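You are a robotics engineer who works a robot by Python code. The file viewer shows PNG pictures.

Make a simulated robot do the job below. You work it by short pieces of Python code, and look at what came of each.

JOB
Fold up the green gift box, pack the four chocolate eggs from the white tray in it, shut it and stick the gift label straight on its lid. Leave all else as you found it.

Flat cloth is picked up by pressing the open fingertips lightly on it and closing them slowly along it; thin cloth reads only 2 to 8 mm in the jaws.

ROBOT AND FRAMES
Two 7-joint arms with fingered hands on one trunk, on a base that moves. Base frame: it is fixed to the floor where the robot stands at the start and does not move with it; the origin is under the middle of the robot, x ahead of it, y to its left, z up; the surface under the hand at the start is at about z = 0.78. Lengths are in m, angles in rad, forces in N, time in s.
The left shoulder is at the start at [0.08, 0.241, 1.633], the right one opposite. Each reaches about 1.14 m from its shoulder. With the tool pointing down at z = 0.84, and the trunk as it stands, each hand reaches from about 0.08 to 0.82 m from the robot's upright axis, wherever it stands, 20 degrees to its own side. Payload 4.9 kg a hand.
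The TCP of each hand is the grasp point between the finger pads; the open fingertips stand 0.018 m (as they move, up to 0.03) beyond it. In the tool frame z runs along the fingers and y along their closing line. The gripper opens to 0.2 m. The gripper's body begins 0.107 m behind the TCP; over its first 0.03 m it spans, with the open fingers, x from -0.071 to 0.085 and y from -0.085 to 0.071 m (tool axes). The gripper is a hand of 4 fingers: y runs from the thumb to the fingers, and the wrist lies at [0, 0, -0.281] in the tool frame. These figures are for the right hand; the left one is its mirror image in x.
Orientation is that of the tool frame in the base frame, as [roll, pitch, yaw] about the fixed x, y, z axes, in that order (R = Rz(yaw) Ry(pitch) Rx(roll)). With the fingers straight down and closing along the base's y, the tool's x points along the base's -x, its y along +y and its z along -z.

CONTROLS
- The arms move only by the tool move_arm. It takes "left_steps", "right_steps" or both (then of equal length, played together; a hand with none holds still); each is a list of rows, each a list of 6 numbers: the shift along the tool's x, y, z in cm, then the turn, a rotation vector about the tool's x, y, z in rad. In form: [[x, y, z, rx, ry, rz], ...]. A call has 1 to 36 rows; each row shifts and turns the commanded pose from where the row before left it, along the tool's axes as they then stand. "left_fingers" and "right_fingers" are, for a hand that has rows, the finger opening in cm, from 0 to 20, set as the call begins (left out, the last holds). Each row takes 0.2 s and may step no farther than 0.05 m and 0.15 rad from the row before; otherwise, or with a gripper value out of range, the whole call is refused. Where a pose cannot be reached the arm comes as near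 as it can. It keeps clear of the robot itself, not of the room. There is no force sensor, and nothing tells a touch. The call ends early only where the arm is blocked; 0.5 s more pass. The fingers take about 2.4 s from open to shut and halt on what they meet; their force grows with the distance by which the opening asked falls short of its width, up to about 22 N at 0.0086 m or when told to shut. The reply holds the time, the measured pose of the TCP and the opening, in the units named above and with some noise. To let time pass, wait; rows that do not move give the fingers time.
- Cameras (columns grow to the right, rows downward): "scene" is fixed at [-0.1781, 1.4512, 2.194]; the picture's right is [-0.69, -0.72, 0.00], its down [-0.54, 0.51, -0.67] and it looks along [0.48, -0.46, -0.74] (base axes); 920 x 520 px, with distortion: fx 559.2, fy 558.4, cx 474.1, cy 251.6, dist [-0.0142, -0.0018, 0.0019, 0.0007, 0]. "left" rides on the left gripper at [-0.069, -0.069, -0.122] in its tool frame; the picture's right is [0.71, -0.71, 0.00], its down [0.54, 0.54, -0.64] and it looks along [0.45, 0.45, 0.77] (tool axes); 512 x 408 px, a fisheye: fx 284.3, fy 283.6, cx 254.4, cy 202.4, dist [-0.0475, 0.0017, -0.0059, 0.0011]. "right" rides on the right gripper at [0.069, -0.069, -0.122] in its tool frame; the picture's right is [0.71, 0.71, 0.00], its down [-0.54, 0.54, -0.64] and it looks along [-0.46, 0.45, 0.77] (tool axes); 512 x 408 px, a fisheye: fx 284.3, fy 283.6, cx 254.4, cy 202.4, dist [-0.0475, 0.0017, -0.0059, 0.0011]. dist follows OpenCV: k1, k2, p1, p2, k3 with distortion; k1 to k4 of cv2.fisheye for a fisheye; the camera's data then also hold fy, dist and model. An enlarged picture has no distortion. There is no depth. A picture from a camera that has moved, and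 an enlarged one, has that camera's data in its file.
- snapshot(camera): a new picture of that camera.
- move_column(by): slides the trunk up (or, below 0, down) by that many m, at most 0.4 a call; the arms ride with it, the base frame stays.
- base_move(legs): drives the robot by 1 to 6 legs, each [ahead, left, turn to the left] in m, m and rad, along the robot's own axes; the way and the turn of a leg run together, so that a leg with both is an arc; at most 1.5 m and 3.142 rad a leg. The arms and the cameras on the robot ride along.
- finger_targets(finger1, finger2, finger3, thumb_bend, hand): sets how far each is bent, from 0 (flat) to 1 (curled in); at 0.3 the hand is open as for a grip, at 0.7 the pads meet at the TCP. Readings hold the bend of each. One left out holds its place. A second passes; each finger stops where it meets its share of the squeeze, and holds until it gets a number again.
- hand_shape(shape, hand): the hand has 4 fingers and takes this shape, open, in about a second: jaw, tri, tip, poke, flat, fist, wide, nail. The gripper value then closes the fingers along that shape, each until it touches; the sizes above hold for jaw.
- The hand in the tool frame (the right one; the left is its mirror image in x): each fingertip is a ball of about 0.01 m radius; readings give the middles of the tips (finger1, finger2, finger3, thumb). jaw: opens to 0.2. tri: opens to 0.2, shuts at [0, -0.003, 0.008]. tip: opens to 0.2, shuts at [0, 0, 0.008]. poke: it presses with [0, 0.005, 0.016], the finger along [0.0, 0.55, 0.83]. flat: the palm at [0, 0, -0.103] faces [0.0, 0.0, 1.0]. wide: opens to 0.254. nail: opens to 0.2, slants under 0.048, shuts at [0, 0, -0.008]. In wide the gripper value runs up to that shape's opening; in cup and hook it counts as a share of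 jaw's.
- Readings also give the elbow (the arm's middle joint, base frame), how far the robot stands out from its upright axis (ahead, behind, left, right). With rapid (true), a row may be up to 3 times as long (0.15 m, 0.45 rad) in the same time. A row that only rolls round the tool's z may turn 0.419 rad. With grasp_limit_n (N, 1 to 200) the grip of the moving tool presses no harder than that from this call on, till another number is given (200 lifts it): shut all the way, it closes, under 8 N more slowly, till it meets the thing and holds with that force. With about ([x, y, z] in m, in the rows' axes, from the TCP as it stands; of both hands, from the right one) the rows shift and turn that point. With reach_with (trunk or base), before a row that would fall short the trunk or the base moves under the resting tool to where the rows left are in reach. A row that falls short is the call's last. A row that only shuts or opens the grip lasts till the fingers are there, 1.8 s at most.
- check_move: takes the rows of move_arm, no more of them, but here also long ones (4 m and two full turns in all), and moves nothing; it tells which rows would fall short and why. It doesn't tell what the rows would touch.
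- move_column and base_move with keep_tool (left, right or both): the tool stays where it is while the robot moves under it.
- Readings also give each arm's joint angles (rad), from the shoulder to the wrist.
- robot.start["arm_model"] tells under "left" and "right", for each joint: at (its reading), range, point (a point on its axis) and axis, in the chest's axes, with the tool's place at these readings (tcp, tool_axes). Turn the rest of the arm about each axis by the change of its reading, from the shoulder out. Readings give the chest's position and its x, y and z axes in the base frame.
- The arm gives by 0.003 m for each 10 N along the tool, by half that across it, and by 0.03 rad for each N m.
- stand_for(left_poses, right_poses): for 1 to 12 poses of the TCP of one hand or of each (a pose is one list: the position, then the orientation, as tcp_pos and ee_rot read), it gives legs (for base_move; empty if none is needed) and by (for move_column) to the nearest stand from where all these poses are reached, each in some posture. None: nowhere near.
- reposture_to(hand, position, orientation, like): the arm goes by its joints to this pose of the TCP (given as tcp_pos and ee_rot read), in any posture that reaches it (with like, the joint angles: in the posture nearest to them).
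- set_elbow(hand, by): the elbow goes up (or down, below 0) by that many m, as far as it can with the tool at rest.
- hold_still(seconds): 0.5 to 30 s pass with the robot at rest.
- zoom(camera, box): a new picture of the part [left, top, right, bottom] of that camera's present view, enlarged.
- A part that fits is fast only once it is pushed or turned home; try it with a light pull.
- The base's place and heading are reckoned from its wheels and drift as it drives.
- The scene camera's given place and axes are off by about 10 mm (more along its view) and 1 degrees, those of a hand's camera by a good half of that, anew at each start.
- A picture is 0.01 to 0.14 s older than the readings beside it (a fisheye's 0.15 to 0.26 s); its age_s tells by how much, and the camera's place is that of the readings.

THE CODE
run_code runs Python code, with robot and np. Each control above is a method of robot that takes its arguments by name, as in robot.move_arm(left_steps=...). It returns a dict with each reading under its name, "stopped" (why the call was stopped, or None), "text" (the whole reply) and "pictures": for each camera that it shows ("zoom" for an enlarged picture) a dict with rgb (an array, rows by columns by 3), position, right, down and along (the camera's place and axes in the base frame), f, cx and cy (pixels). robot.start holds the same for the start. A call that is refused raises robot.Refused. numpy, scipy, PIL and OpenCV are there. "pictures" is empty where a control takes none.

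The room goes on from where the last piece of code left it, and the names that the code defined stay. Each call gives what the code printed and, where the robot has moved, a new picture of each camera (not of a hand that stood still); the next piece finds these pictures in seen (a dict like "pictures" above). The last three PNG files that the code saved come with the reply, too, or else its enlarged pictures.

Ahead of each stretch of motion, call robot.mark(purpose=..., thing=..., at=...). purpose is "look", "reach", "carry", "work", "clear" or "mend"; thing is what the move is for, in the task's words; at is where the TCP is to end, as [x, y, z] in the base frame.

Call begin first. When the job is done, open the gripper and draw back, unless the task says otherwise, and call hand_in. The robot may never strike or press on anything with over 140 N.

Request:
begin()

```text
The code runs in /workdir/runs/start0.
t: 0.0
left_tcp_pos: [0.6717, 0.153, 1.0806]
left_ee_rot: [3.141, -0.003, 3.141]
left_grip_width: 0.1996
left_shape: jaw
left_bend: [0.3, 0.3, 0.3, 0.3]
left_fingertips: [[-0.1098, -0.0002, 0.0083], [0.0005, 0.1092, 0.008], [0.11, -0.0003, 0.0079], [0.0002, -0.1098, 0.0087]]
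left_joint angles: [-0.232, 0.372, 0.113, 1.628, -0.045, -1.995, 1.679]
left_elbow: [0.2774, 0.1967, 1.2321]
right_tcp_pos: [0.5753, -0.4953, 1.0642]
right_ee_rot: [3.139, -0.003, -3.141]
right_grip_width: 0.2
right_shape: jaw
right_bend: [0.3, 0.3, 0.3, 0.3]
right_fingertips: [[0.1089, 0.0002, 0.0075], [-0.0004, 0.1092, 0.0076], [-0.1091, 0.0001, 0.0076], [0.0006, -0.11, 0.0082]]
right_joint angles: [0.773, 0.286, -0.363, 1.733, 0.112, -1.997, -1.95]
right_elbow: [0.2085, -0.3441, 1.213]
trunk travel left (down, up): [-0.65, 0.19]
robot x, y, heading: [-0.0015, 0.001, -0.005]
stands out: [0.793, 0.3, 0.333, 0.617]
chest position: [0.0064, -0.0019, 1.6322]
chest axes: [[1.0, 0.0, -0.0039], [0.0, 1.0, 0.0012], [0.0039, -0.0012, 1.0]]
at 0 s; pictures: scene, right, left
```

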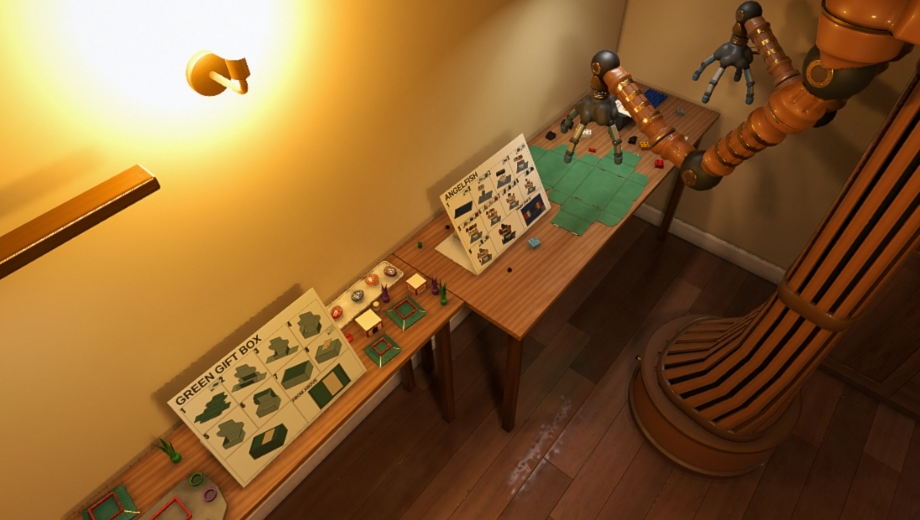

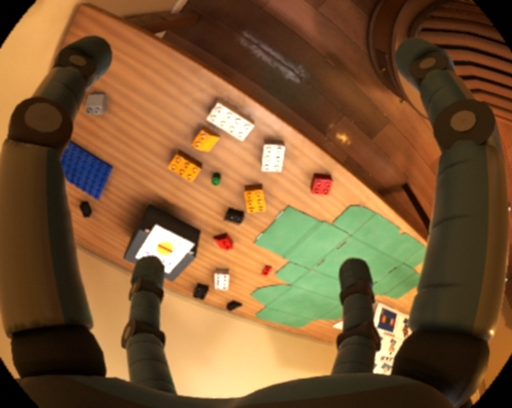

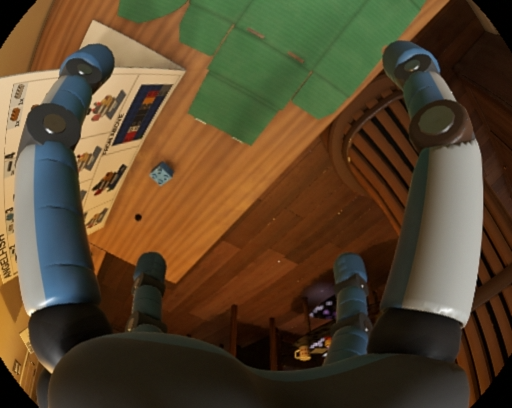

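```python
import os, json
from PIL import Image
print(robot.start.keys())
print(robot.start['arm_model'])
for k,v in robot.start['pictures'].items():
    print(k,{a:b for a,b in v.items() if a!='rgb'})
r=robot.zoom(camera='scene',box=[160,280,380,490])
Image.fromarray(r['pictures']['zoom']['rgb']).save('z1.png')
r=robot.zoom(camera='scene',box=[500,90,700,250])
Image.fromarray(r['pictures']['zoom']['rgb']).save('z2.png')
r=robot.zoom(camera='scene',box=[310,230,470,380])
Image.fromarray(r['pictures']['zoom']['rgb']).save('z3.png')
print({a:b for a,b in r['pictures']['zoom'].items() if a!='rgb'}, r['pictures']['zoom']['rgb'].shape)
```

```text
dict_keys(['stopped', 'text', 't', 'left_tcp_pos', 'left_ee_rot', 'left_grip_width', 'left_shape', 'left_bend', 'left_fingertips', 'left_joint angles', 'left_elbow', 'right_tcp_pos', 'right_ee_rot', 'right_grip_width', 'right_shape', 'right_bend', 'right_fingertips', 'right_joint angles', 'right_elbow', 'trunk travel left (down, up)', 'robot x, y, heading', 'stands out', 'chest position', 'chest axes', 'pictures', 'arm_model'])
{'left': {'at': [-0.23265, 0.37176, 0.1138, 1.62839, -0.04538, -1.99456, 1.67866], 'range': [[-1.8675, 1.8675], [-1.15192, 2.16421], [-2.56563, 2.56563], [0.03491, 2.56563], [-2.86234, 2.86234], [-2.00713, 2.00713], [-3.00197, 3.00197]], 'point': [[0.0732, 0.243, 0.1105], [0.0737, 0.2429, 0.0002], [0.1216, 0.2315, -0.1246], [0.2717, 0.2007, -0.4008], [0.408, 0.184, -0.3832], [0.6616, 0.1566, -0.266], [0.662, 0.1565, -0.336]], 'axis': [[-0.0039, 0.0012, 1.0], [-0.2306, -0.973, 0.0003], [-0.357, 0.0849, 0.9302], [-0.1264, -0.9911, 0.0419], [-0.9034, 0.0976, -0.4175], [-0.1077, -0.9942, 0.0007], [-0.0068, 0.0014, 1.0]], 'slides': [False, False, False, False, False, False, False], 'tcp': [0.6635, 0.1562, -0.5467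], 'tool_axes': [[-1.0, 0.0001, -0.0068], [0.0001, 1.0, -0.0014], [0.0068, -0.0014, -1.0]]}, 'right': {'at': [0.77388, 0.28641, -0.36233, 1.73241, 0.11118, -1.99613, -1.94988], 'range': [[-1.8675, 1.8675], [-1.15192, 2.16421], [-2.56563, 2.56563], [0.03491, 2.56563], [-2.86234, 2.86234], [-2.00713, 2.00713], [-3.00197, 3.00197]], 'point': [[0.0732, -0.2389, 0.111], [0.0737, -0.239, 0.0007], [0.1013, -0.2657, -0.1278], [0.2024, -0.3433, -0.4167], [0.3282, -0.3983, -0.3988], [0.565, -0.4927, -0.2812], [0.5654, -0.4928, -0.3512]], 'axis': [[0.0039, -0.0012, -1.0], [-0.699, -0.7151, -0.0019], [0.2057, -0.1985, -0.9583], [-0.4108, -0.9063, 0.0996], [0.8435, -0.3364, 0.4187], [-0.3699, -0.9291, -0.0011], [0.0066, -0.0014, -1.0]], 'slides': [False, False, False, False, False, False, False], 'tcp': [0.5668, -0.4931, -0.5619], 'tool_axes': [[-1.0, -0.0002, -0.0066], [-0.0002, 1.0, -0.0014], [0.0066, -0.0014, -1.0]]}}
scene {'position': array([-0.1781,  1.4512,  2.194 ]), 'right': array([-0.6891, -0.7247,  0.    ]), 'down': array([-0.5398,  0.5132, -0.6672]), 'along': array([ 0.4835, -0.4598, -0.7448]), 'f': 559.2, 'cx': 474.1, 'cy': 251.6, 'fy': 558.4, 'dist': array([-0.0142, -0.0018,  0.0019,  0.0007,  0.    ]), 'model': 'radial', 'age_s': 0.042}
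right {'position': array([ 0.5079, -0.5638,  1.1865]), 'right': array([-0.7073,  0.7069,  0.0017]), 'down': array([0.5428, 0.5416, 0.6419]), 'along': array([ 0.4529,  0.455 , -0.7668]), 'f': 284.3, 'cx': 254.4, 'cy': 202.4, 'fy': 283.6, 'dist': array([-0.0475,  0.0017, -0.0059,  0.0011]), 'model': 'fisheye', 'age_s': 0.159}
left {'position': array([0.7412, 0.0832, 1.2036]), 'right': array([-7.076e-01, -7.066e-01, -3.000e-04]), 'down': array([-0.5408,  0.5412,  0.6438]), 'along': array([-0.4548,  0.4557, -0.7652]), 'f': 284.3, 'cx': 254.4, 'cy': 202.4, 'fy': 283.6, 'dist': array([-0.0475,  0.0017, -0.0059,  0.0011]), 'model': 'fisheye', 'age_s': 0.176}
{'position': array([-0.1781,  1.4512,  2.194 ]), 'right': array([-0.6891, -0.7247,  0.    ]), 'down': array([-0.5398,  0.5132, -0.6672]), 'along': array([ 0.4835, -0.4598, -0.7448]), 'f': 1924.3, 'cx': 749.9, 'cy': 74.8, 'age_s': 0.042} (518, 920, 3)
at 0 s; pictures: z1.png, z2.png, z3.png
```

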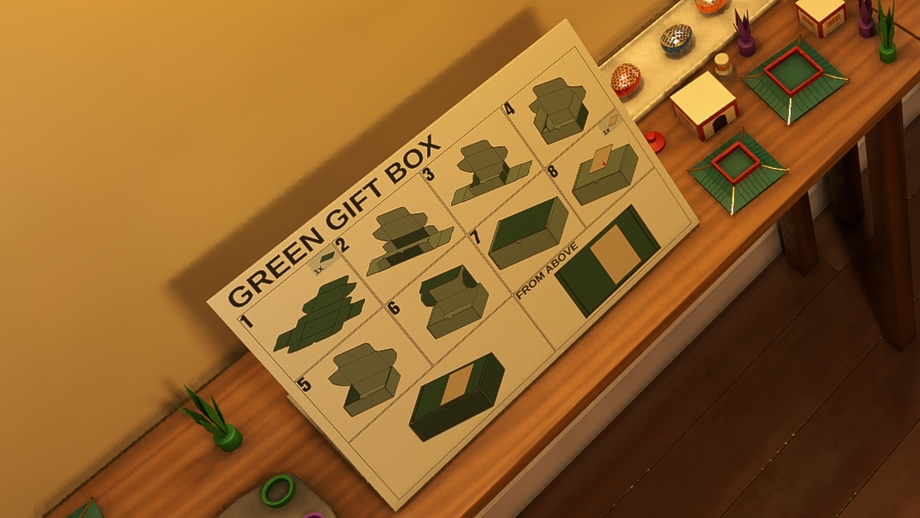

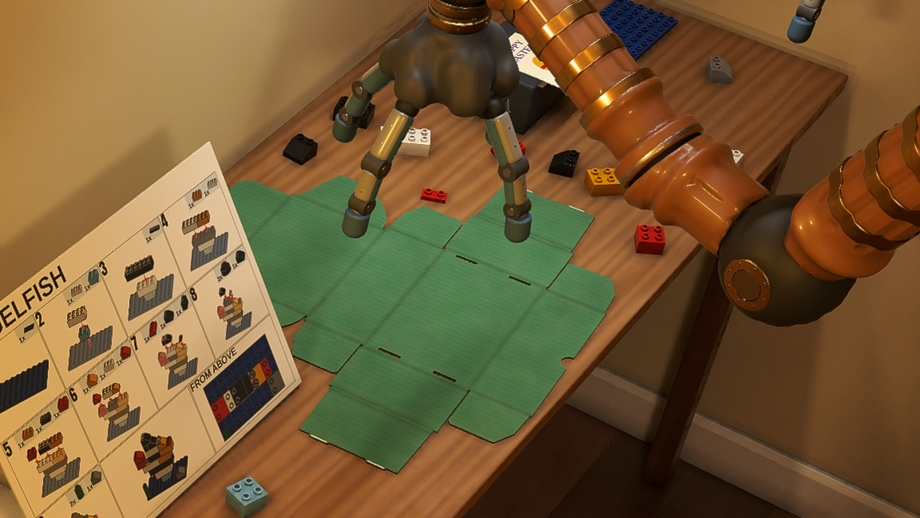

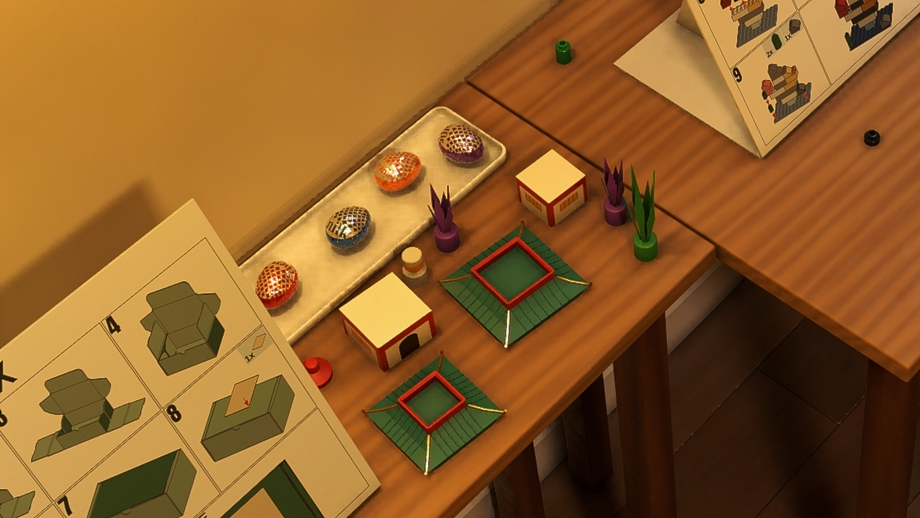

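```python
def zm(cam,box,name):
    r=robot.zoom(camera=cam,box=box)
    p=r['pictures']['zoom']
    Image.fromarray(p['rgb']).save(name)
    return p
a=zm('scene',[175,345,285,430],'z1.png')
a=zm('scene',[250,295,360,380],'z2.png')
a=zm('scene',[205,385,355,475],'z3.png')
```

```text
at 0 s; pictures: z1.png, z2.png, z3.png
```

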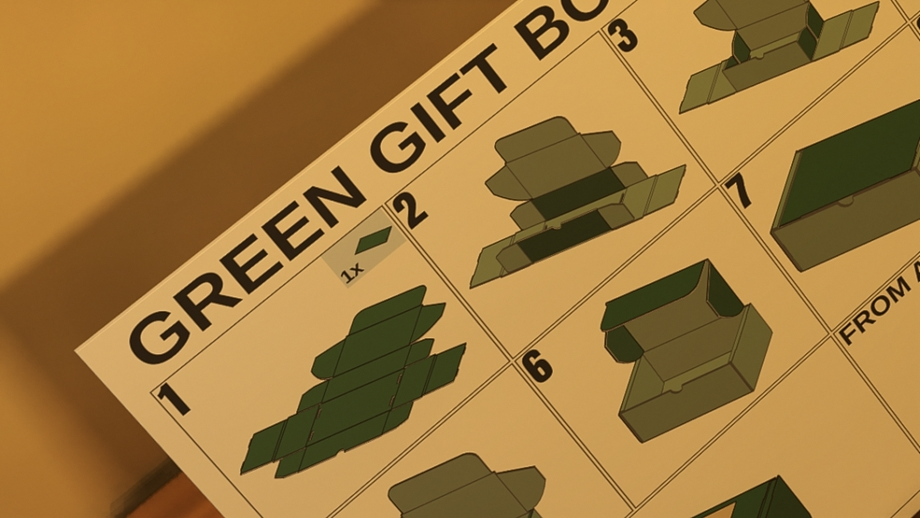

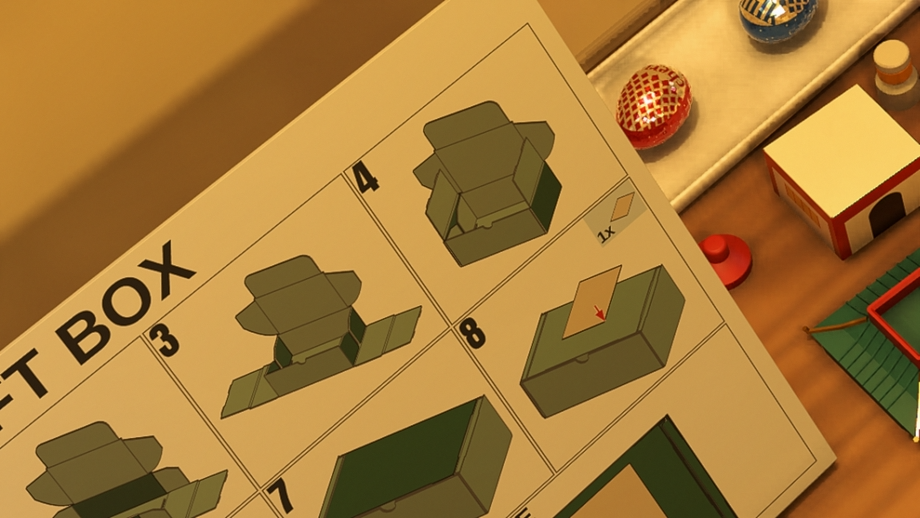

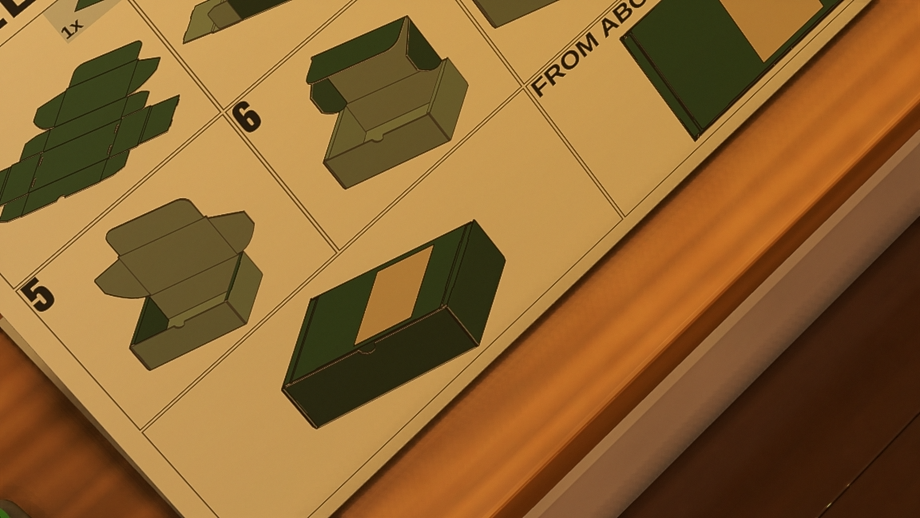

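```python
a=zm('right',[240,180,440,340],'z1.png')
a=zm('right',[110,190,230,300],'z2.png')
a=zm('left',[110,0,440,180],'z3.png')
```

```text
at 0 s; pictures: z1.png, z2.png, z3.png
```

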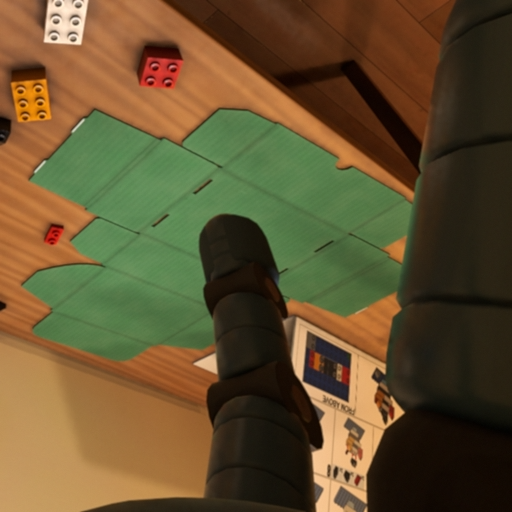

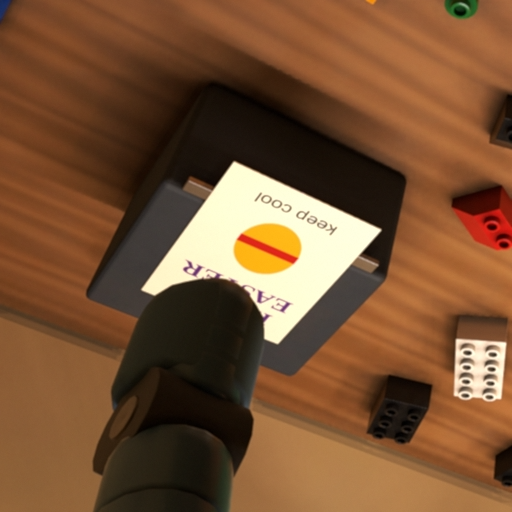

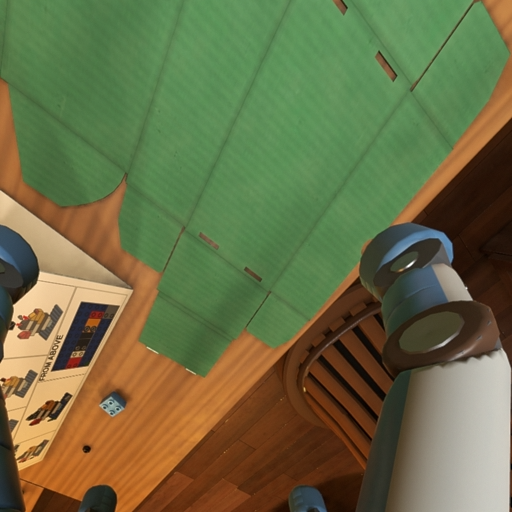

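```python
import cv2
from scipy.spatial.transform import Rotation as Rot
def proj(p,X):
    X=np.asarray(X,float); sh=X.shape[:-1]; X=X.reshape(-1,3)-p['position']
    R=np.array([p['right'],p['down'],p['along']])
    c=X@R.T
    fx=p['f']; fy=p.get('fy',fx)
    m=p.get('model')
    if m=='fisheye':
        rr=np.hypot(c[:,0],c[:,1]); th=np.arctan2(rr,c[:,2]); k=p['dist']
        td=th*(1+k[0]*th**2+k[1]*th**4+k[2]*th**6+k[3]*th**8)
        s=td/np.maximum(rr,1e-12); u=c[:,0]*s; v=c[:,1]*s
        bad=th>1.45
    else:
        bad=c[:,2]<=0
        u=c[:,0]/c[:,2]; v=c[:,1]/c[:,2]
        if m=='radial':
            k1,k2,p1,p2,k3=p['dist']; r2=u*u+v*v
            d=1+k1*r2+k2*r2**2+k3*r2**3
            u,v=u*d+2*p1*u*v+p2*(r2+2*u*u), v*d+p1*(r2+2*v*v)+2*p2*u*v
    o=np.stack([fx*u+p['cx'],fy*v+p['cy']],-1); o[bad]=-1e4
    return o.reshape(sh+(2,))
def ray(p,uv):
    uv=np.asarray(uv,float).reshape(-1,2)
    fx=p['f']; fy=p.get('fy',fx); m=p.get('model')
    K=np.array([[fx,0,p['cx']],[0,fy,p['cy']],[0,0,1]])
    if m=='fisheye':
        u=(uv[:,0]-p['cx'])/fx; v=(uv[:,1]-p['cy'])/fy; td=np.hypot(u,v); th=td.copy(); k=p['dist']
        for _ in range(30):
            th=td/(1+k[0]*th**2+k[1]*th**4+k[2]*th**6+k[3]*th**8)
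        s=np.sin(th)/np.maximum(td,1e-12); c=np.stack([u*s,v*s,np.cos(th)],-1)
    elif m=='radial':
        n=cv2.undistortPoints(uv.reshape(-1,1,2),K,np.array(p['dist'])).reshape(-1,2); c=np.c_[n,np.ones(len(n))]
    else:
        c=np.c_[(uv[:,0]-p['cx'])/fx,(uv[:,1]-p['cy'])/fy,np.ones(len(uv))]
    d=c@np.array([p['right'],p['down'],p['along']])
    return d/np.linalg.norm(d,axis=1,keepdims=True)
def onz(p,uv,z):
    d=ray(p,uv); t=(z-p['position'][2])/d[:,2]
    return np.squeeze(p['position']+d*t[:,None])
def tri(obs):
    A=np.zeros((3,3)); b=np.zeros(3)
    for p,uv in obs:
        d=ray(p,uv)[0]; M=np.eye(3)-np.outer(d,d); A+=M; b+=M@p['position']
    X=np.linalg.solve(A,b)
    res=[np.linalg.norm(np.cross(X-p['position'],ray(p,uv)[0])) for p,uv in obs]
    return X,np.round(res,4)
def topmap(p,x0,x1,y0,y1,z,res=0.001,grid=0.05):
    xs=np.arange(x1,x0,-res); ys=np.arange(y1,y0,-res)
    Y,X=np.meshgrid(ys,xs)
    uv=proj(p,np.stack([X,Y,np.full_like(X,z)],-1)).astype(np.float32)
    im=cv2.remap(p['rgb'],uv[...,0],uv[...,1],cv2.INTER_CUBIC)
    im=np.ascontiguousarray(im)
    if grid:
        ov=im.copy()
        for x in np.arange(np.ceil(x0/grid)*grid,x1,grid):
            r=int(round((x1-x)/res)); cv2.line(ov,(0,r),(im.shape[1],r),(255,255,255),1); cv2.putText(im,'%.2f'%x,(2,r-2),0,0.4,(255,255,0),1)
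        for y in np.arange(np.ceil(y0/grid)*grid,y1,grid):
            c=int(round((y1-y)/res)); cv2.line(ov,(c,0),(c,im.shape[0]),(255,255,255),1); cv2.putText(im,'%.2f'%y,(c+2,12),0,0.4,(255,255,0),1)
        im=cv2.addWeighted(im,0.75,ov,0.25,0)
    return im
def save(im,n): Image.fromarray(im).save(n)
S0=robot.start['pictures']
zs=zm('scene',[520,120,670,245],'z0.png')
zr=zm('right',[240,180,440,340],'z0.png')
save(topmap(zs,0.35,1.1,-0.5,0.5,0.78),'m1.png')
save(topmap(S0['right'],0.35,1.1,-0.9,0.4,0.78),'m2.png')
save(topmap(S0['left'],0.35,1.1,-0.4,0.7,0.78),'m3.png')
```

```text
at 0 s; pictures: m1.png, m2.png, m3.png
```

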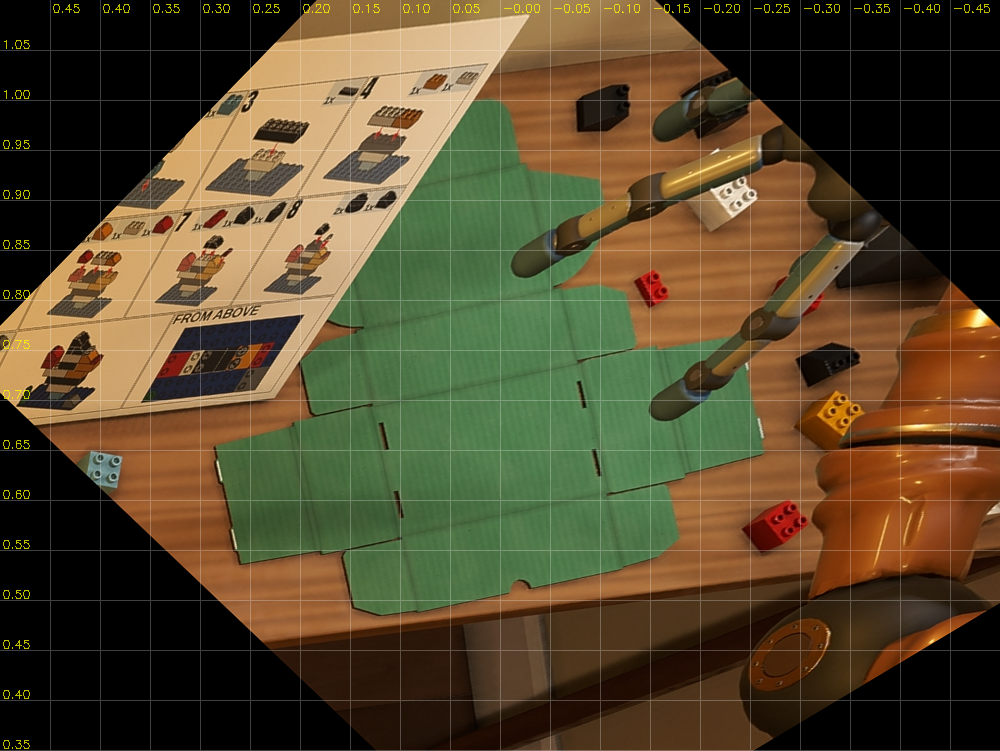

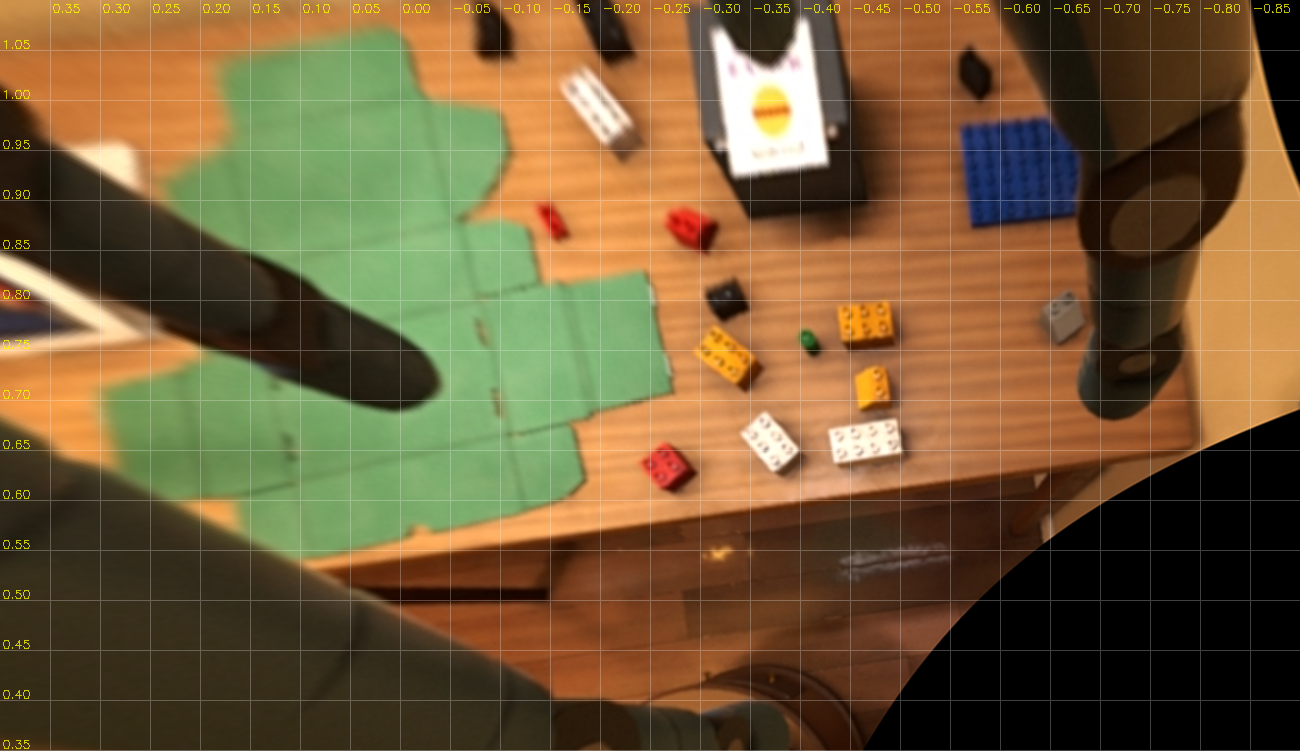

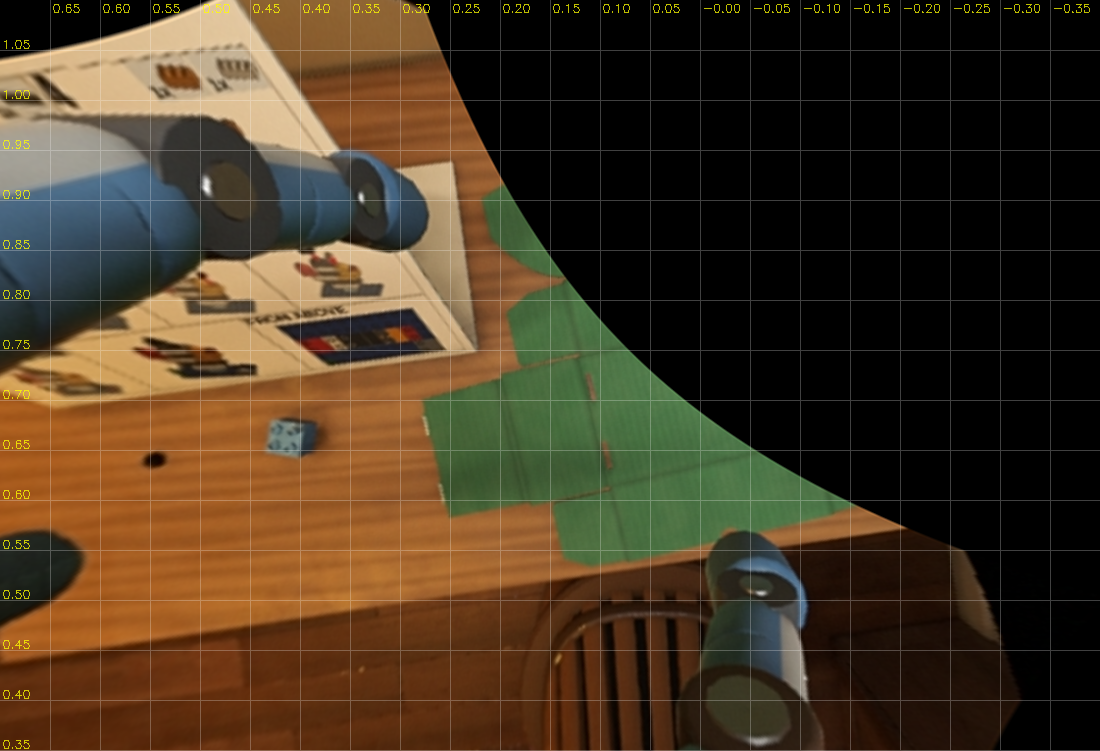

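```python
print({a:b for a,b in zr.items() if a!='rgb'}, zr['rgb'].shape)
import time
def tiles(cam,boxes):
    out=[]
    for b in boxes:
        out.append(robot.zoom(camera=cam,box=[int(v) for v in b])['pictures']['zoom'])
    return out
def mosaic(ps,P,):
    H,W=P.shape[:2]; out=np.zeros((H,W,3),np.uint8); best=np.full((H,W),-1.0)
    for p in ps:
        uv=proj(p,P).astype(np.float32); h,w=p['rgb'].shape[:2]
        m=np.minimum(np.minimum(uv[...,0],w-1-uv[...,0]),np.minimum(uv[...,1],h-1-uv[...,1]))
        sc=np.where(m>1,p['f']*1e3+m,-2)
        im=cv2.remap(p['rgb'],uv[...,0],uv[...,1],cv2.INTER_CUBIC)
        k=sc>best; out[k]=im[k]; best[k]=sc[k]
    return out
def gridP(x0,x1,y0,y1,z,res):
    xs=np.arange(x1,x0,-res); ys=np.arange(y1,y0,-res); Y,X=np.meshgrid(ys,xs)
    return np.stack([X,Y,np.full_like(X,z)],-1)
def drawgrid(im,x0,x1,y0,y1,res,grid=0.05,a=0.2):
    im=np.ascontiguousarray(im); ov=im.copy()
    for x in np.arange(np.ceil(x0/grid)*grid,x1,grid):
        r=int(round((x1-x)/res)); cv2.line(ov,(0,r),(im.shape[1],r),(255,255,255),1)
    for y in np.arange(np.ceil(y0/grid)*grid,y1,grid):
        c=int(round((y1-y)/res)); cv2.line(ov,(c,0),(c,im.shape[0]),(255,255,255),1)
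    im=cv2.addWeighted(im,1-a,ov,a,0)
    for x in np.arange(np.ceil(x0/grid)*grid,x1,grid):
        r=int(round((x1-x)/res)); cv2.putText(im,'%.2f'%x,(2,r-2),0,0.4,(255,255,0),1)
    for y in np.arange(np.ceil(y0/grid)*grid,y1,grid):
        c=int(round((y1-y)/res)); cv2.putText(im,'%.2f'%y,(c+2,12),0,0.4,(255,255,0),1)
    return im
t0=time.time()
TR0=tiles('right',[[x,y,x+100,y+100] for x in (250,320,380) for y in (190,260)])
TL0=tiles('left',[[x,y,x+120,y+120] for x in (100,190,280,350) for y in (0,70)])
print(time.time()-t0)
args=(0.48,1.1,-0.32,0.35)
for T,n in ((TR0,'m1.png'),(TL0,'m2.png')):
    save(drawgrid(mosaic(T,gridP(*args,0.78,0.0006)),*args,0.0006),n)
```

```text
{'position': array([ 0.5079, -0.5638,  1.1865]), 'right': array([-0.7073,  0.7069,  0.0017]), 'down': array([0.5428, 0.5416, 0.6419]), 'along': array([ 0.4529,  0.455 , -0.7668]), 'f': 535.6, 'cx': 29.8, 'cy': 102.2, 'age_s': 0.159} (512, 512, 3)
12.791444778442383
at 0 s; pictures: m1.png, m2.png
```

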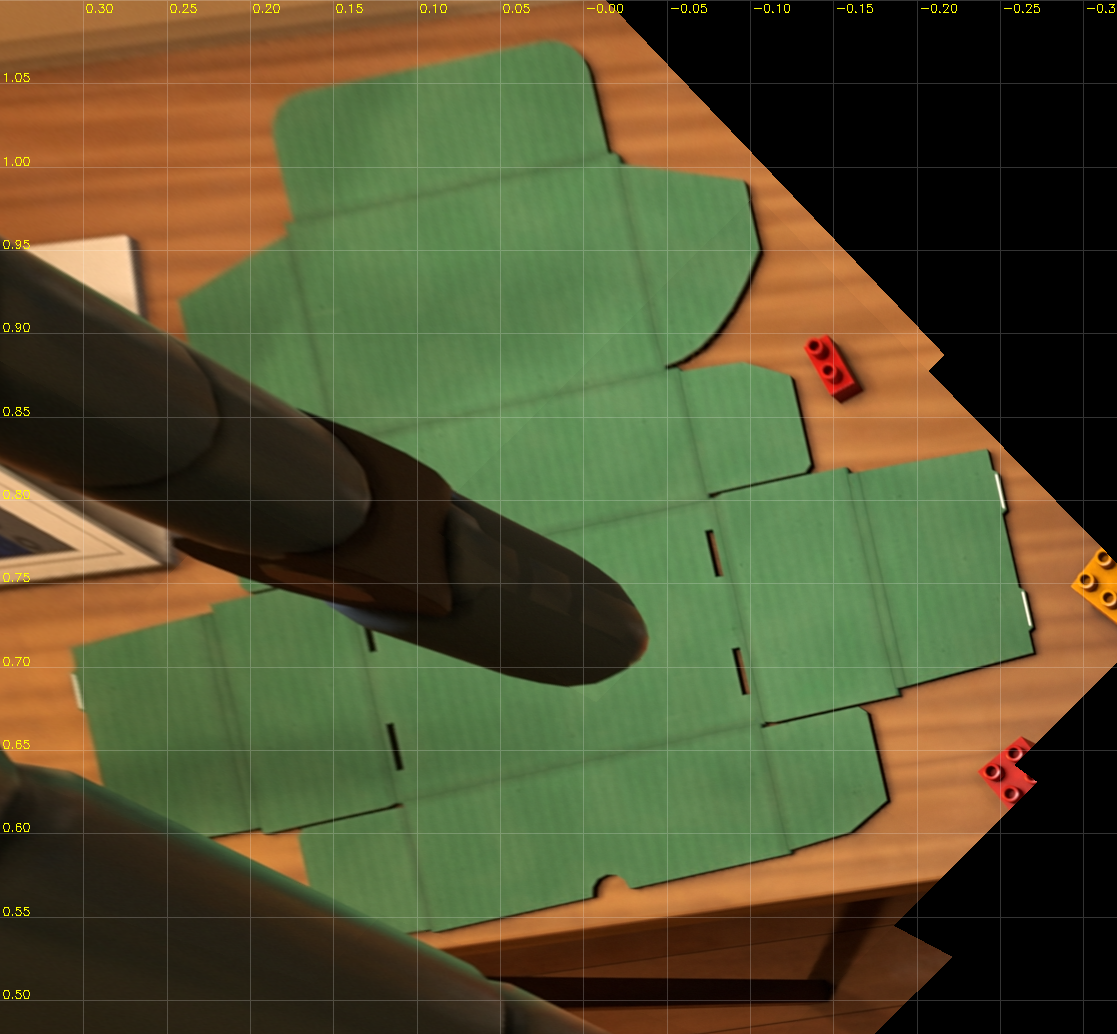

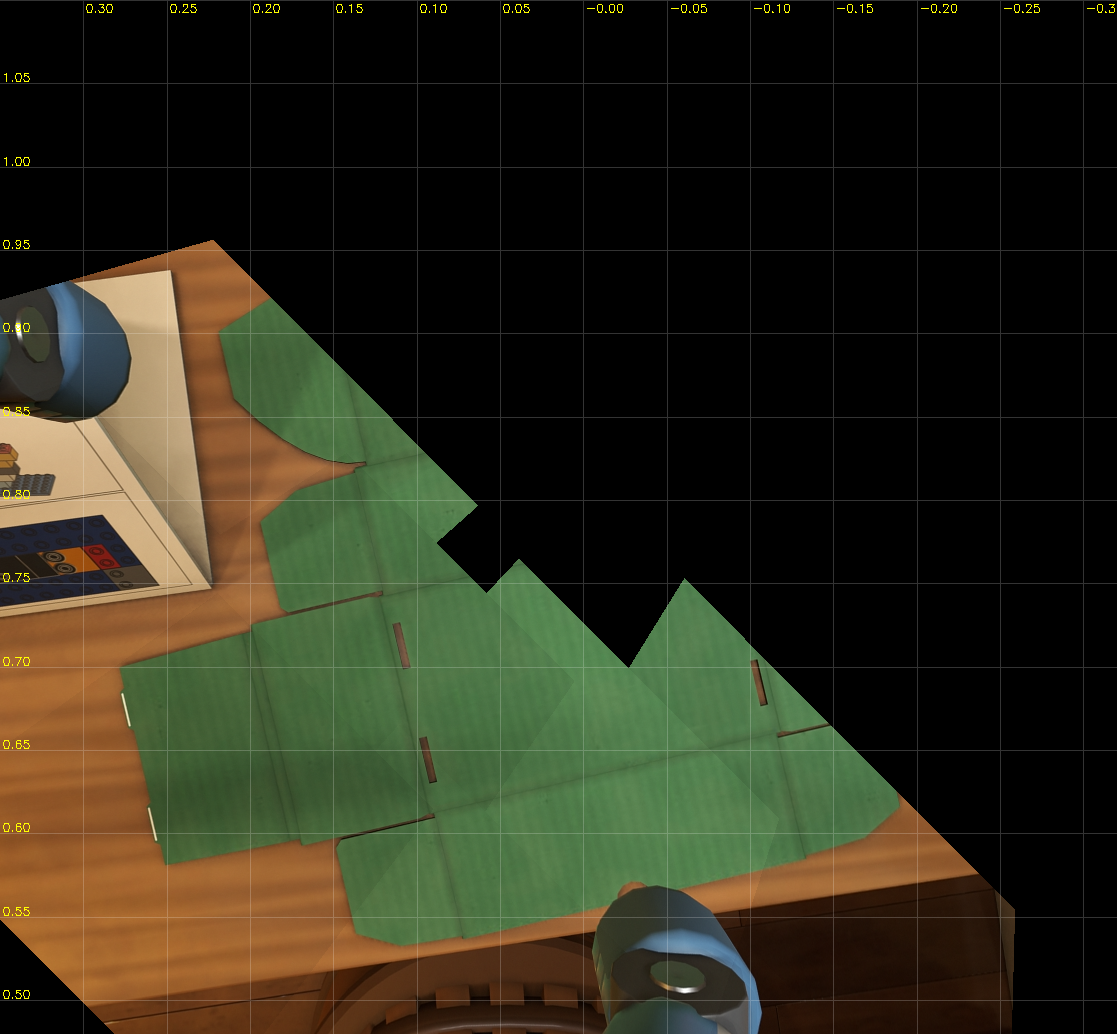

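```python
a=zm('scene',[540,80,660,170],'z1.png')
a=zm('scene',[670,20,790,110],'z2.png')
a=zm('scene',[540,165,660,240],'z3.png')
print([m for m in dir(robot) if not m.startswith('_')])
```

```text
['Refused', 'start']
at 0 s; pictures: z1.png, z2.png, z3.png
```

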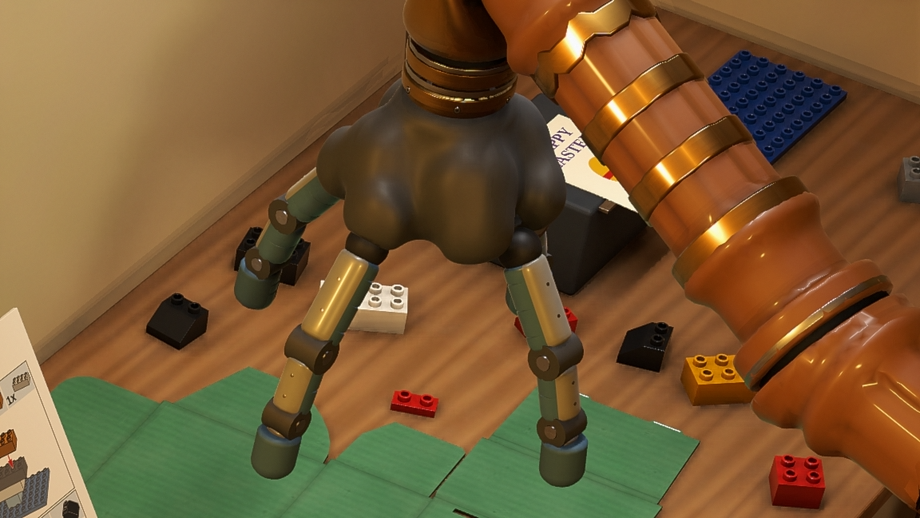

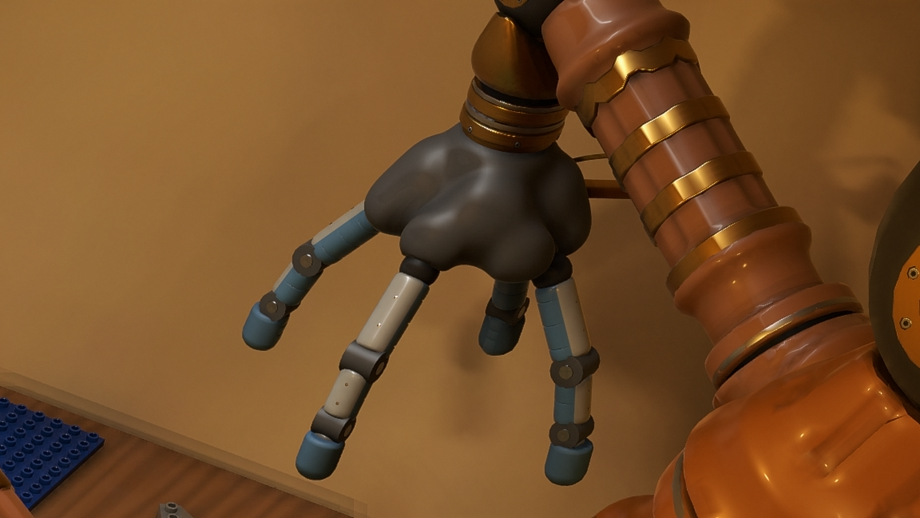

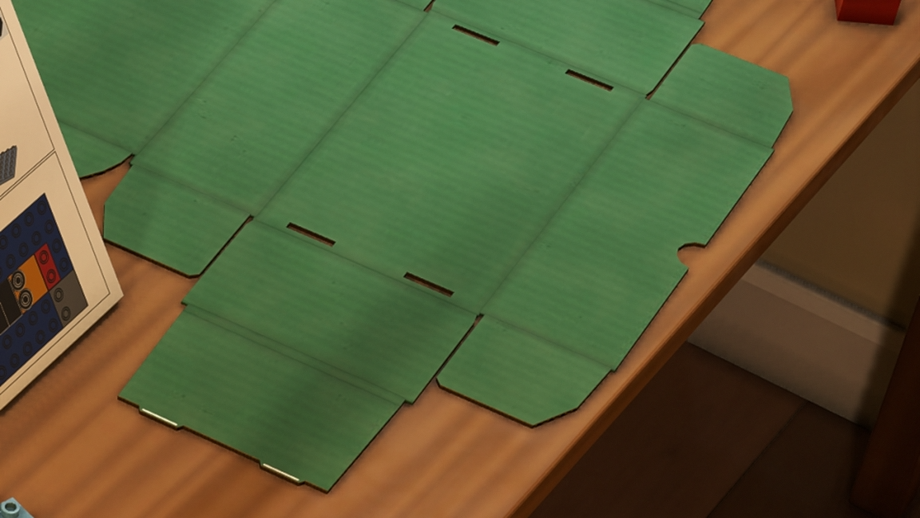

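```python
a=zm('left',[360,20,480,160],'z1.png')
a=zm('left',[300,240,400,370],'z2.png')
a=zm('right',[240,250,330,335],'z3.png')
```

```text
at 0 s; pictures: z1.png, z2.png, z3.png
```

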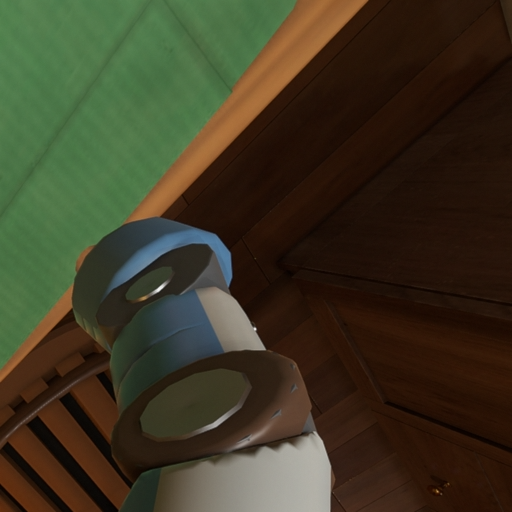

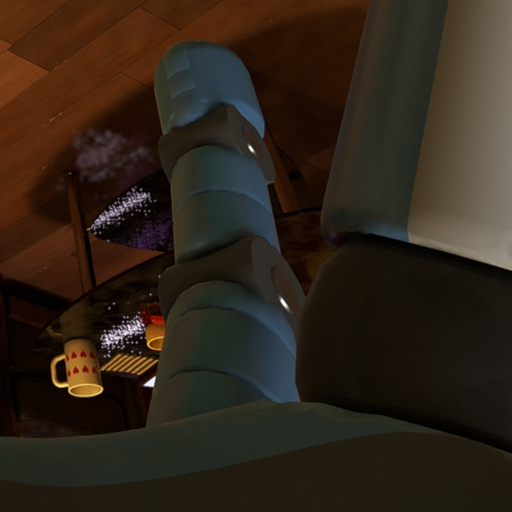

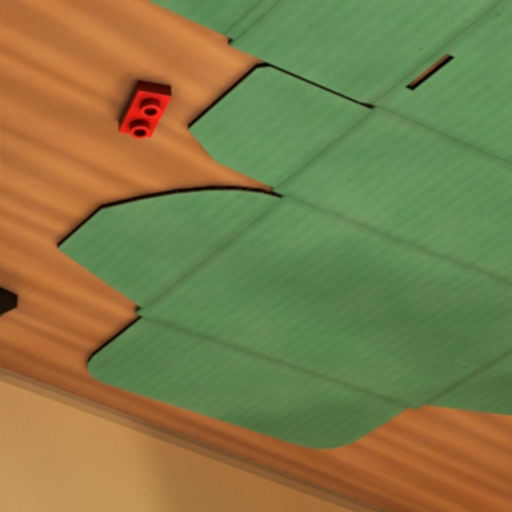

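```python
from scipy.optimize import least_squares
from scipy.spatial.transform import Slerp
AM=robot.start['arm_model']
def Rv(v): return Rot.from_rotvec(v).as_matrix()
def Rz(a): return Rv([0,0,a])
def E2R(e): return Rot.from_euler('xyz',e).as_matrix()
def R2E(R): return Rot.from_matrix(R).as_euler('xyz')
d2r=np.pi/180
def fk(h,q,pts=False):
    m=AM[h]; R=np.eye(3); t=np.zeros(3); P=[]
    for i in range(7):
        a=np.array(m['axis'][i]); a=a/np.linalg.norm(a); p=np.array(m['point'][i])
        P.append(R@p+t)
        Ri=Rv(a*(q[i]-m['at'][i])); ti=p-Ri@p
        t=R@ti+t; R=R@Ri
    T=R@np.array(m['tcp'])+t; RT=R@np.array(m['tool_axes']).T
    return (T,RT,P) if pts else (T,RT)
def ik(h,p,R,chest,q0=None,w=0.002):
    # chest=(x,y,z,heading)
    C=Rz(chest[3]); pl=C.T@(np.array(p)-np.array(chest[:3])); Rl=C.T@R
    m=AM[h]; lo,hi=np.array(m['range']).T
    if q0 is None: q0=np.array(m['at'])
    q0=np.clip(q0,lo+0.02,hi-0.02)
    def f(q):
        T,RT=fk(h,q)
        return np.r_[T-pl,0.3*Rot.from_matrix(RT@Rl.T).as_rotvec(),w*(q-q0)]
    s=least_squares(f,q0,bounds=(lo+0.01,hi-0.01),max_nfev=60)
    e=f(s.x); return s.x,np.linalg.norm(e[:3]),np.linalg.norm(e[3:6])/0.3
st=robot.start
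for h in ('left','right'):
    T,RT=fk(h,st[h+'_joint angles']); C=np.array(st['chest axes']).T
    print(C@T+st['chest position'],st[h+'_tcp_pos'], np.round(C@RT-E2R(st[h+'_ee_rot']),3).max())
def tool(z,y):
    z=np.array(z,float); z/=np.linalg.norm(z); y=np.array(y,float); y=y-z*(y@z); y/=np.linalg.norm(y)
    return np.stack([np.cross(y,z),y,z],1)
TH=13.3*d2r; B0=np.array([0.703,0.005,0.78]); RB=Rz(TH)
def bp(u,v,w=0): return B0+RB@np.array([u,v,w])
def tl(az,t): # tool z leaning: wrist displaced toward azimuth az (box frame, deg) by t deg
    return -np.array([np.sin(t*d2r)*np.cos(az*d2r),np.sin(t*d2r)*np.sin(az*d2r),np.cos(t*d2r)])
tests=[('right',(-0.15,-0.06,0),tl(180,25),(1,0,0)),('right',(0.15,-0.17,0),tl(-90,25),(0,1,0)),('right',(0.13,-0.08,0.06),tl(-80,60),(1,0,0)),
('right',(0,-0.28,0),tl(-90,25),(0,1,0)),('left',(0,0.28,0),tl(90,25),(0,-1,0)),('left',(0,0.05,0),tl(120,30),(1,0,0)),('right',(0.2,0,0.2),tl(0,10),(1,0,0)),
('right',(0.12,-0.38,0.08),tl(180,80),(0,0,1)),('left',(-0.05,0,0.07),tl(180,70),(0,0,1))]
for dist in (0.72,0.62,0.55):
  for cz in (1.63,1.53,1.43):
    c=bp(-dist,0); ch=(c[0],c[1],cz,TH); out=[]
    for h,p,z,y in tests:
        q0=np.array([0,0.4,0,1.4,0,-1.3,0.]); 
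        q,e,er=ik(h,bp(*p),RB@tool(z,y),ch,q0); out.append('%d(%.1f)'%(e*1000+er*300,q[3]))
    print(dist,cz,out)
```

```text
[0.66773372 0.15494274 1.0831031 ] [0.6717, 0.153, 1.0806] 0.005
[ 0.57109099 -0.49322176  1.06748115] [0.5753, -0.4953, 1.0642] 0.005
0.72 1.63 ['0(1.3)', '147(0.2)', '194(0.2)', '32(0.2)', '31(0.2)', '0(0.7)', '142(0.2)', '22(0.2)', '0(1.0)']
0.72 1.53 ['0(1.6)', '82(0.2)', '130(0.2)', '0(0.8)', '0(0.8)', '0(1.1)', '106(0.2)', '0(0.9)', '0(1.4)']
0.72 1.43 ['0(1.9)', '28(0.2)', '76(0.2)', '0(1.1)', '0(1.1)', '0(1.4)', '81(0.2)', '0(1.3)', '0(1.7)']
0.62 1.63 ['0(1.5)', '60(0.2)', '113(0.2)', '0(0.8)', '0(0.8)', '0(1.1)', '49(0.2)', '0(0.7)', '0(1.2)']
0.62 1.53 ['0(1.8)', '0(0.5)', '46(0.2)', '0(1.2)', '0(1.2)', '0(1.4)', '10(0.2)', '0(1.2)', '0(1.5)']
0.62 1.43 ['0(2.1)', '0(1.0)', '0(0.5)', '0(1.5)', '0(1.5)', '0(1.7)', '0(0.6)', '0(1.6)', '0(1.8)']
0.55 1.63 ['0(1.6)', '2(0.2)', '60(0.2)', '0(1.1)', '0(1.1)', '0(1.3)', '0(0.5)', '0(1.0)', '0(1.3)']
0.55 1.53 ['0(1.9)', '0(1.0)', '0(0.5)', '0(1.4)', '0(1.4)', '0(1.6)', '0(0.9)', '0(1.4)', '0(1.6)']
0.55 1.43 ['0(2.2)', '0(1.3)', '0(1.0)', '0(1.7)', '0(1.7)', '0(1.9)', '0(1.1)', '0(1.7)', '0(1.9)']
at 0 s; pictures: none, as the robot has not moved
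```

```python
def ann(p,pts,name=None,col=(255,0,0)):
    im=np.ascontiguousarray(p['rgb'].copy())
    for X in np.array(pts).reshape(-1,3):
        u,v=proj(p,X); cv2.drawMarker(im,(int(round(u)),int(round(v))),col,cv2.MARKER_CROSS,10,1)
    if name: save(im,name)
    return im
def tips(r,h):
    return np.array(r[h+'_tcp_pos'])+np.array(r[h+'_fingertips'])@E2R(r[h+'_ee_rot']).T
zA=zm('scene',[540,80,660,170],'z0.png'); zB=zm('scene',[670,20,790,110],'z0.png')
print(proj(zA,tips(st,'left')),proj(zB,tips(st,'right')))
ann(zA,tips(st,'left'),'z1.png'); ann(zB,tips(st,'right'),'z2.png')
zC=zm('scene',[420,120,600,300],'z3.png')
im=np.hstack([ann(S0['left'],tips(st,'left')),ann(S0['right'],tips(st,'right'))]); save(im,'z1.png')
```

```text
[[210.8149197  251.58991135]
 [232.12338    413.77752723]
 [508.40873869 417.71869585]
 [472.50775362 256.05955218]] [[492.5361457  417.82574431]
 [254.36809127 414.60979409]
 [200.91169381 291.31746959]
 [428.63372846 294.79358304]]
at 0 s; pictures: z2.png, z3.png, z1.png
```

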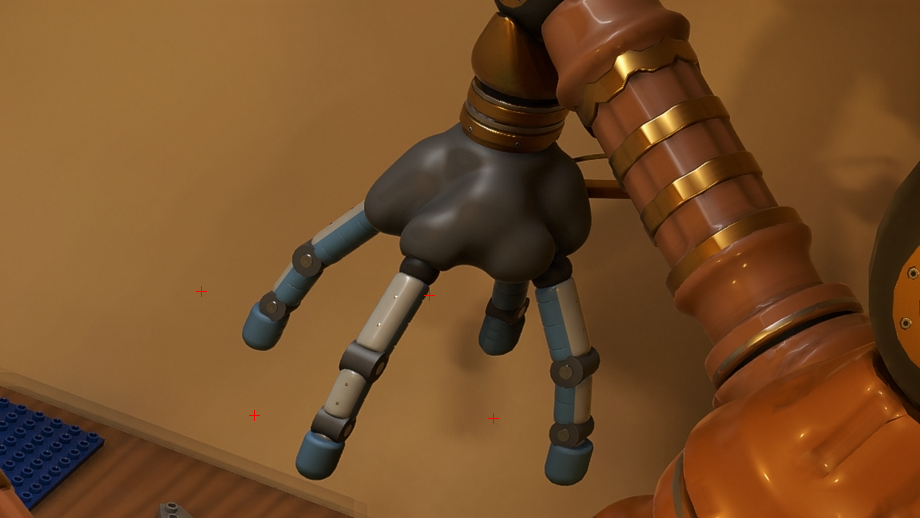

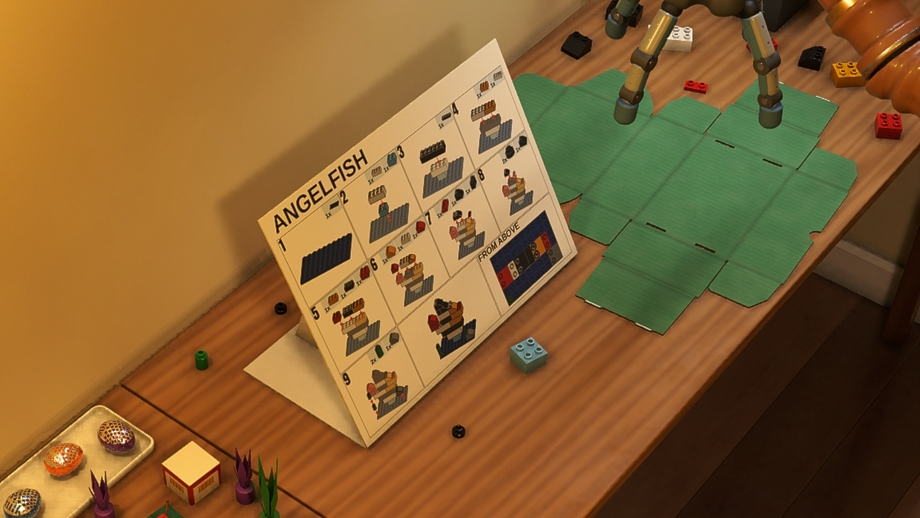

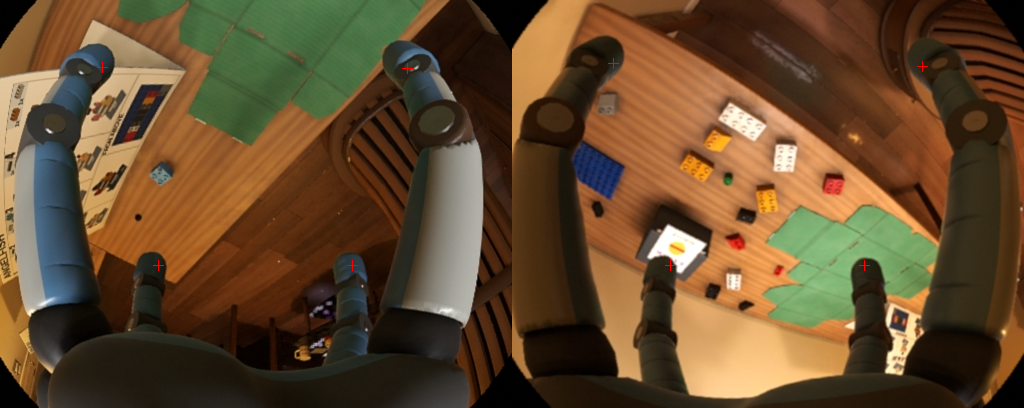

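```python
TZ={}
for h in ('left','right'):
    uv=proj(S0[h],tips(st,h)); ims=[]
    for i,(u,v) in enumerate(uv):
        p=robot.zoom(camera=h,box=[int(u-42),int(v-42),int(u+42),int(v+42)])['pictures']['zoom']; TZ[h,i]=p
        im=ann(p,tips(st,h)[i]); im=(255*(im/255.)**0.6).astype(np.uint8); ims.append(im)
        d=(tips(st,h)[i]-p['position'])@p['along']
        print(h,i,proj(p,tips(st,h)[i]).round(0),'r px',p['f']*0.01/d)
    save(np.vstack([np.hstack(ims[:2]),np.hstack(ims[2:])]),'t_%s.png'%h)
```

```text
left 0 [322. 316.] r px 68.32880679027168
left 1 [287. 232.] r px 63.55449793880207
left 2 [231. 234.] r px 63.64926013542762
left 3 [193. 317.] r px 68.62764029938793
right 0 [194. 315.] r px 68.78383644360943
right 1 [228. 232.] r px 64.02875638343794
right 2 [289. 234.] r px 64.24031928838885
right 3 [323. 322.] r px 67.9688292905123
at 0 s; pictures: t_left.png, t_right.png
```

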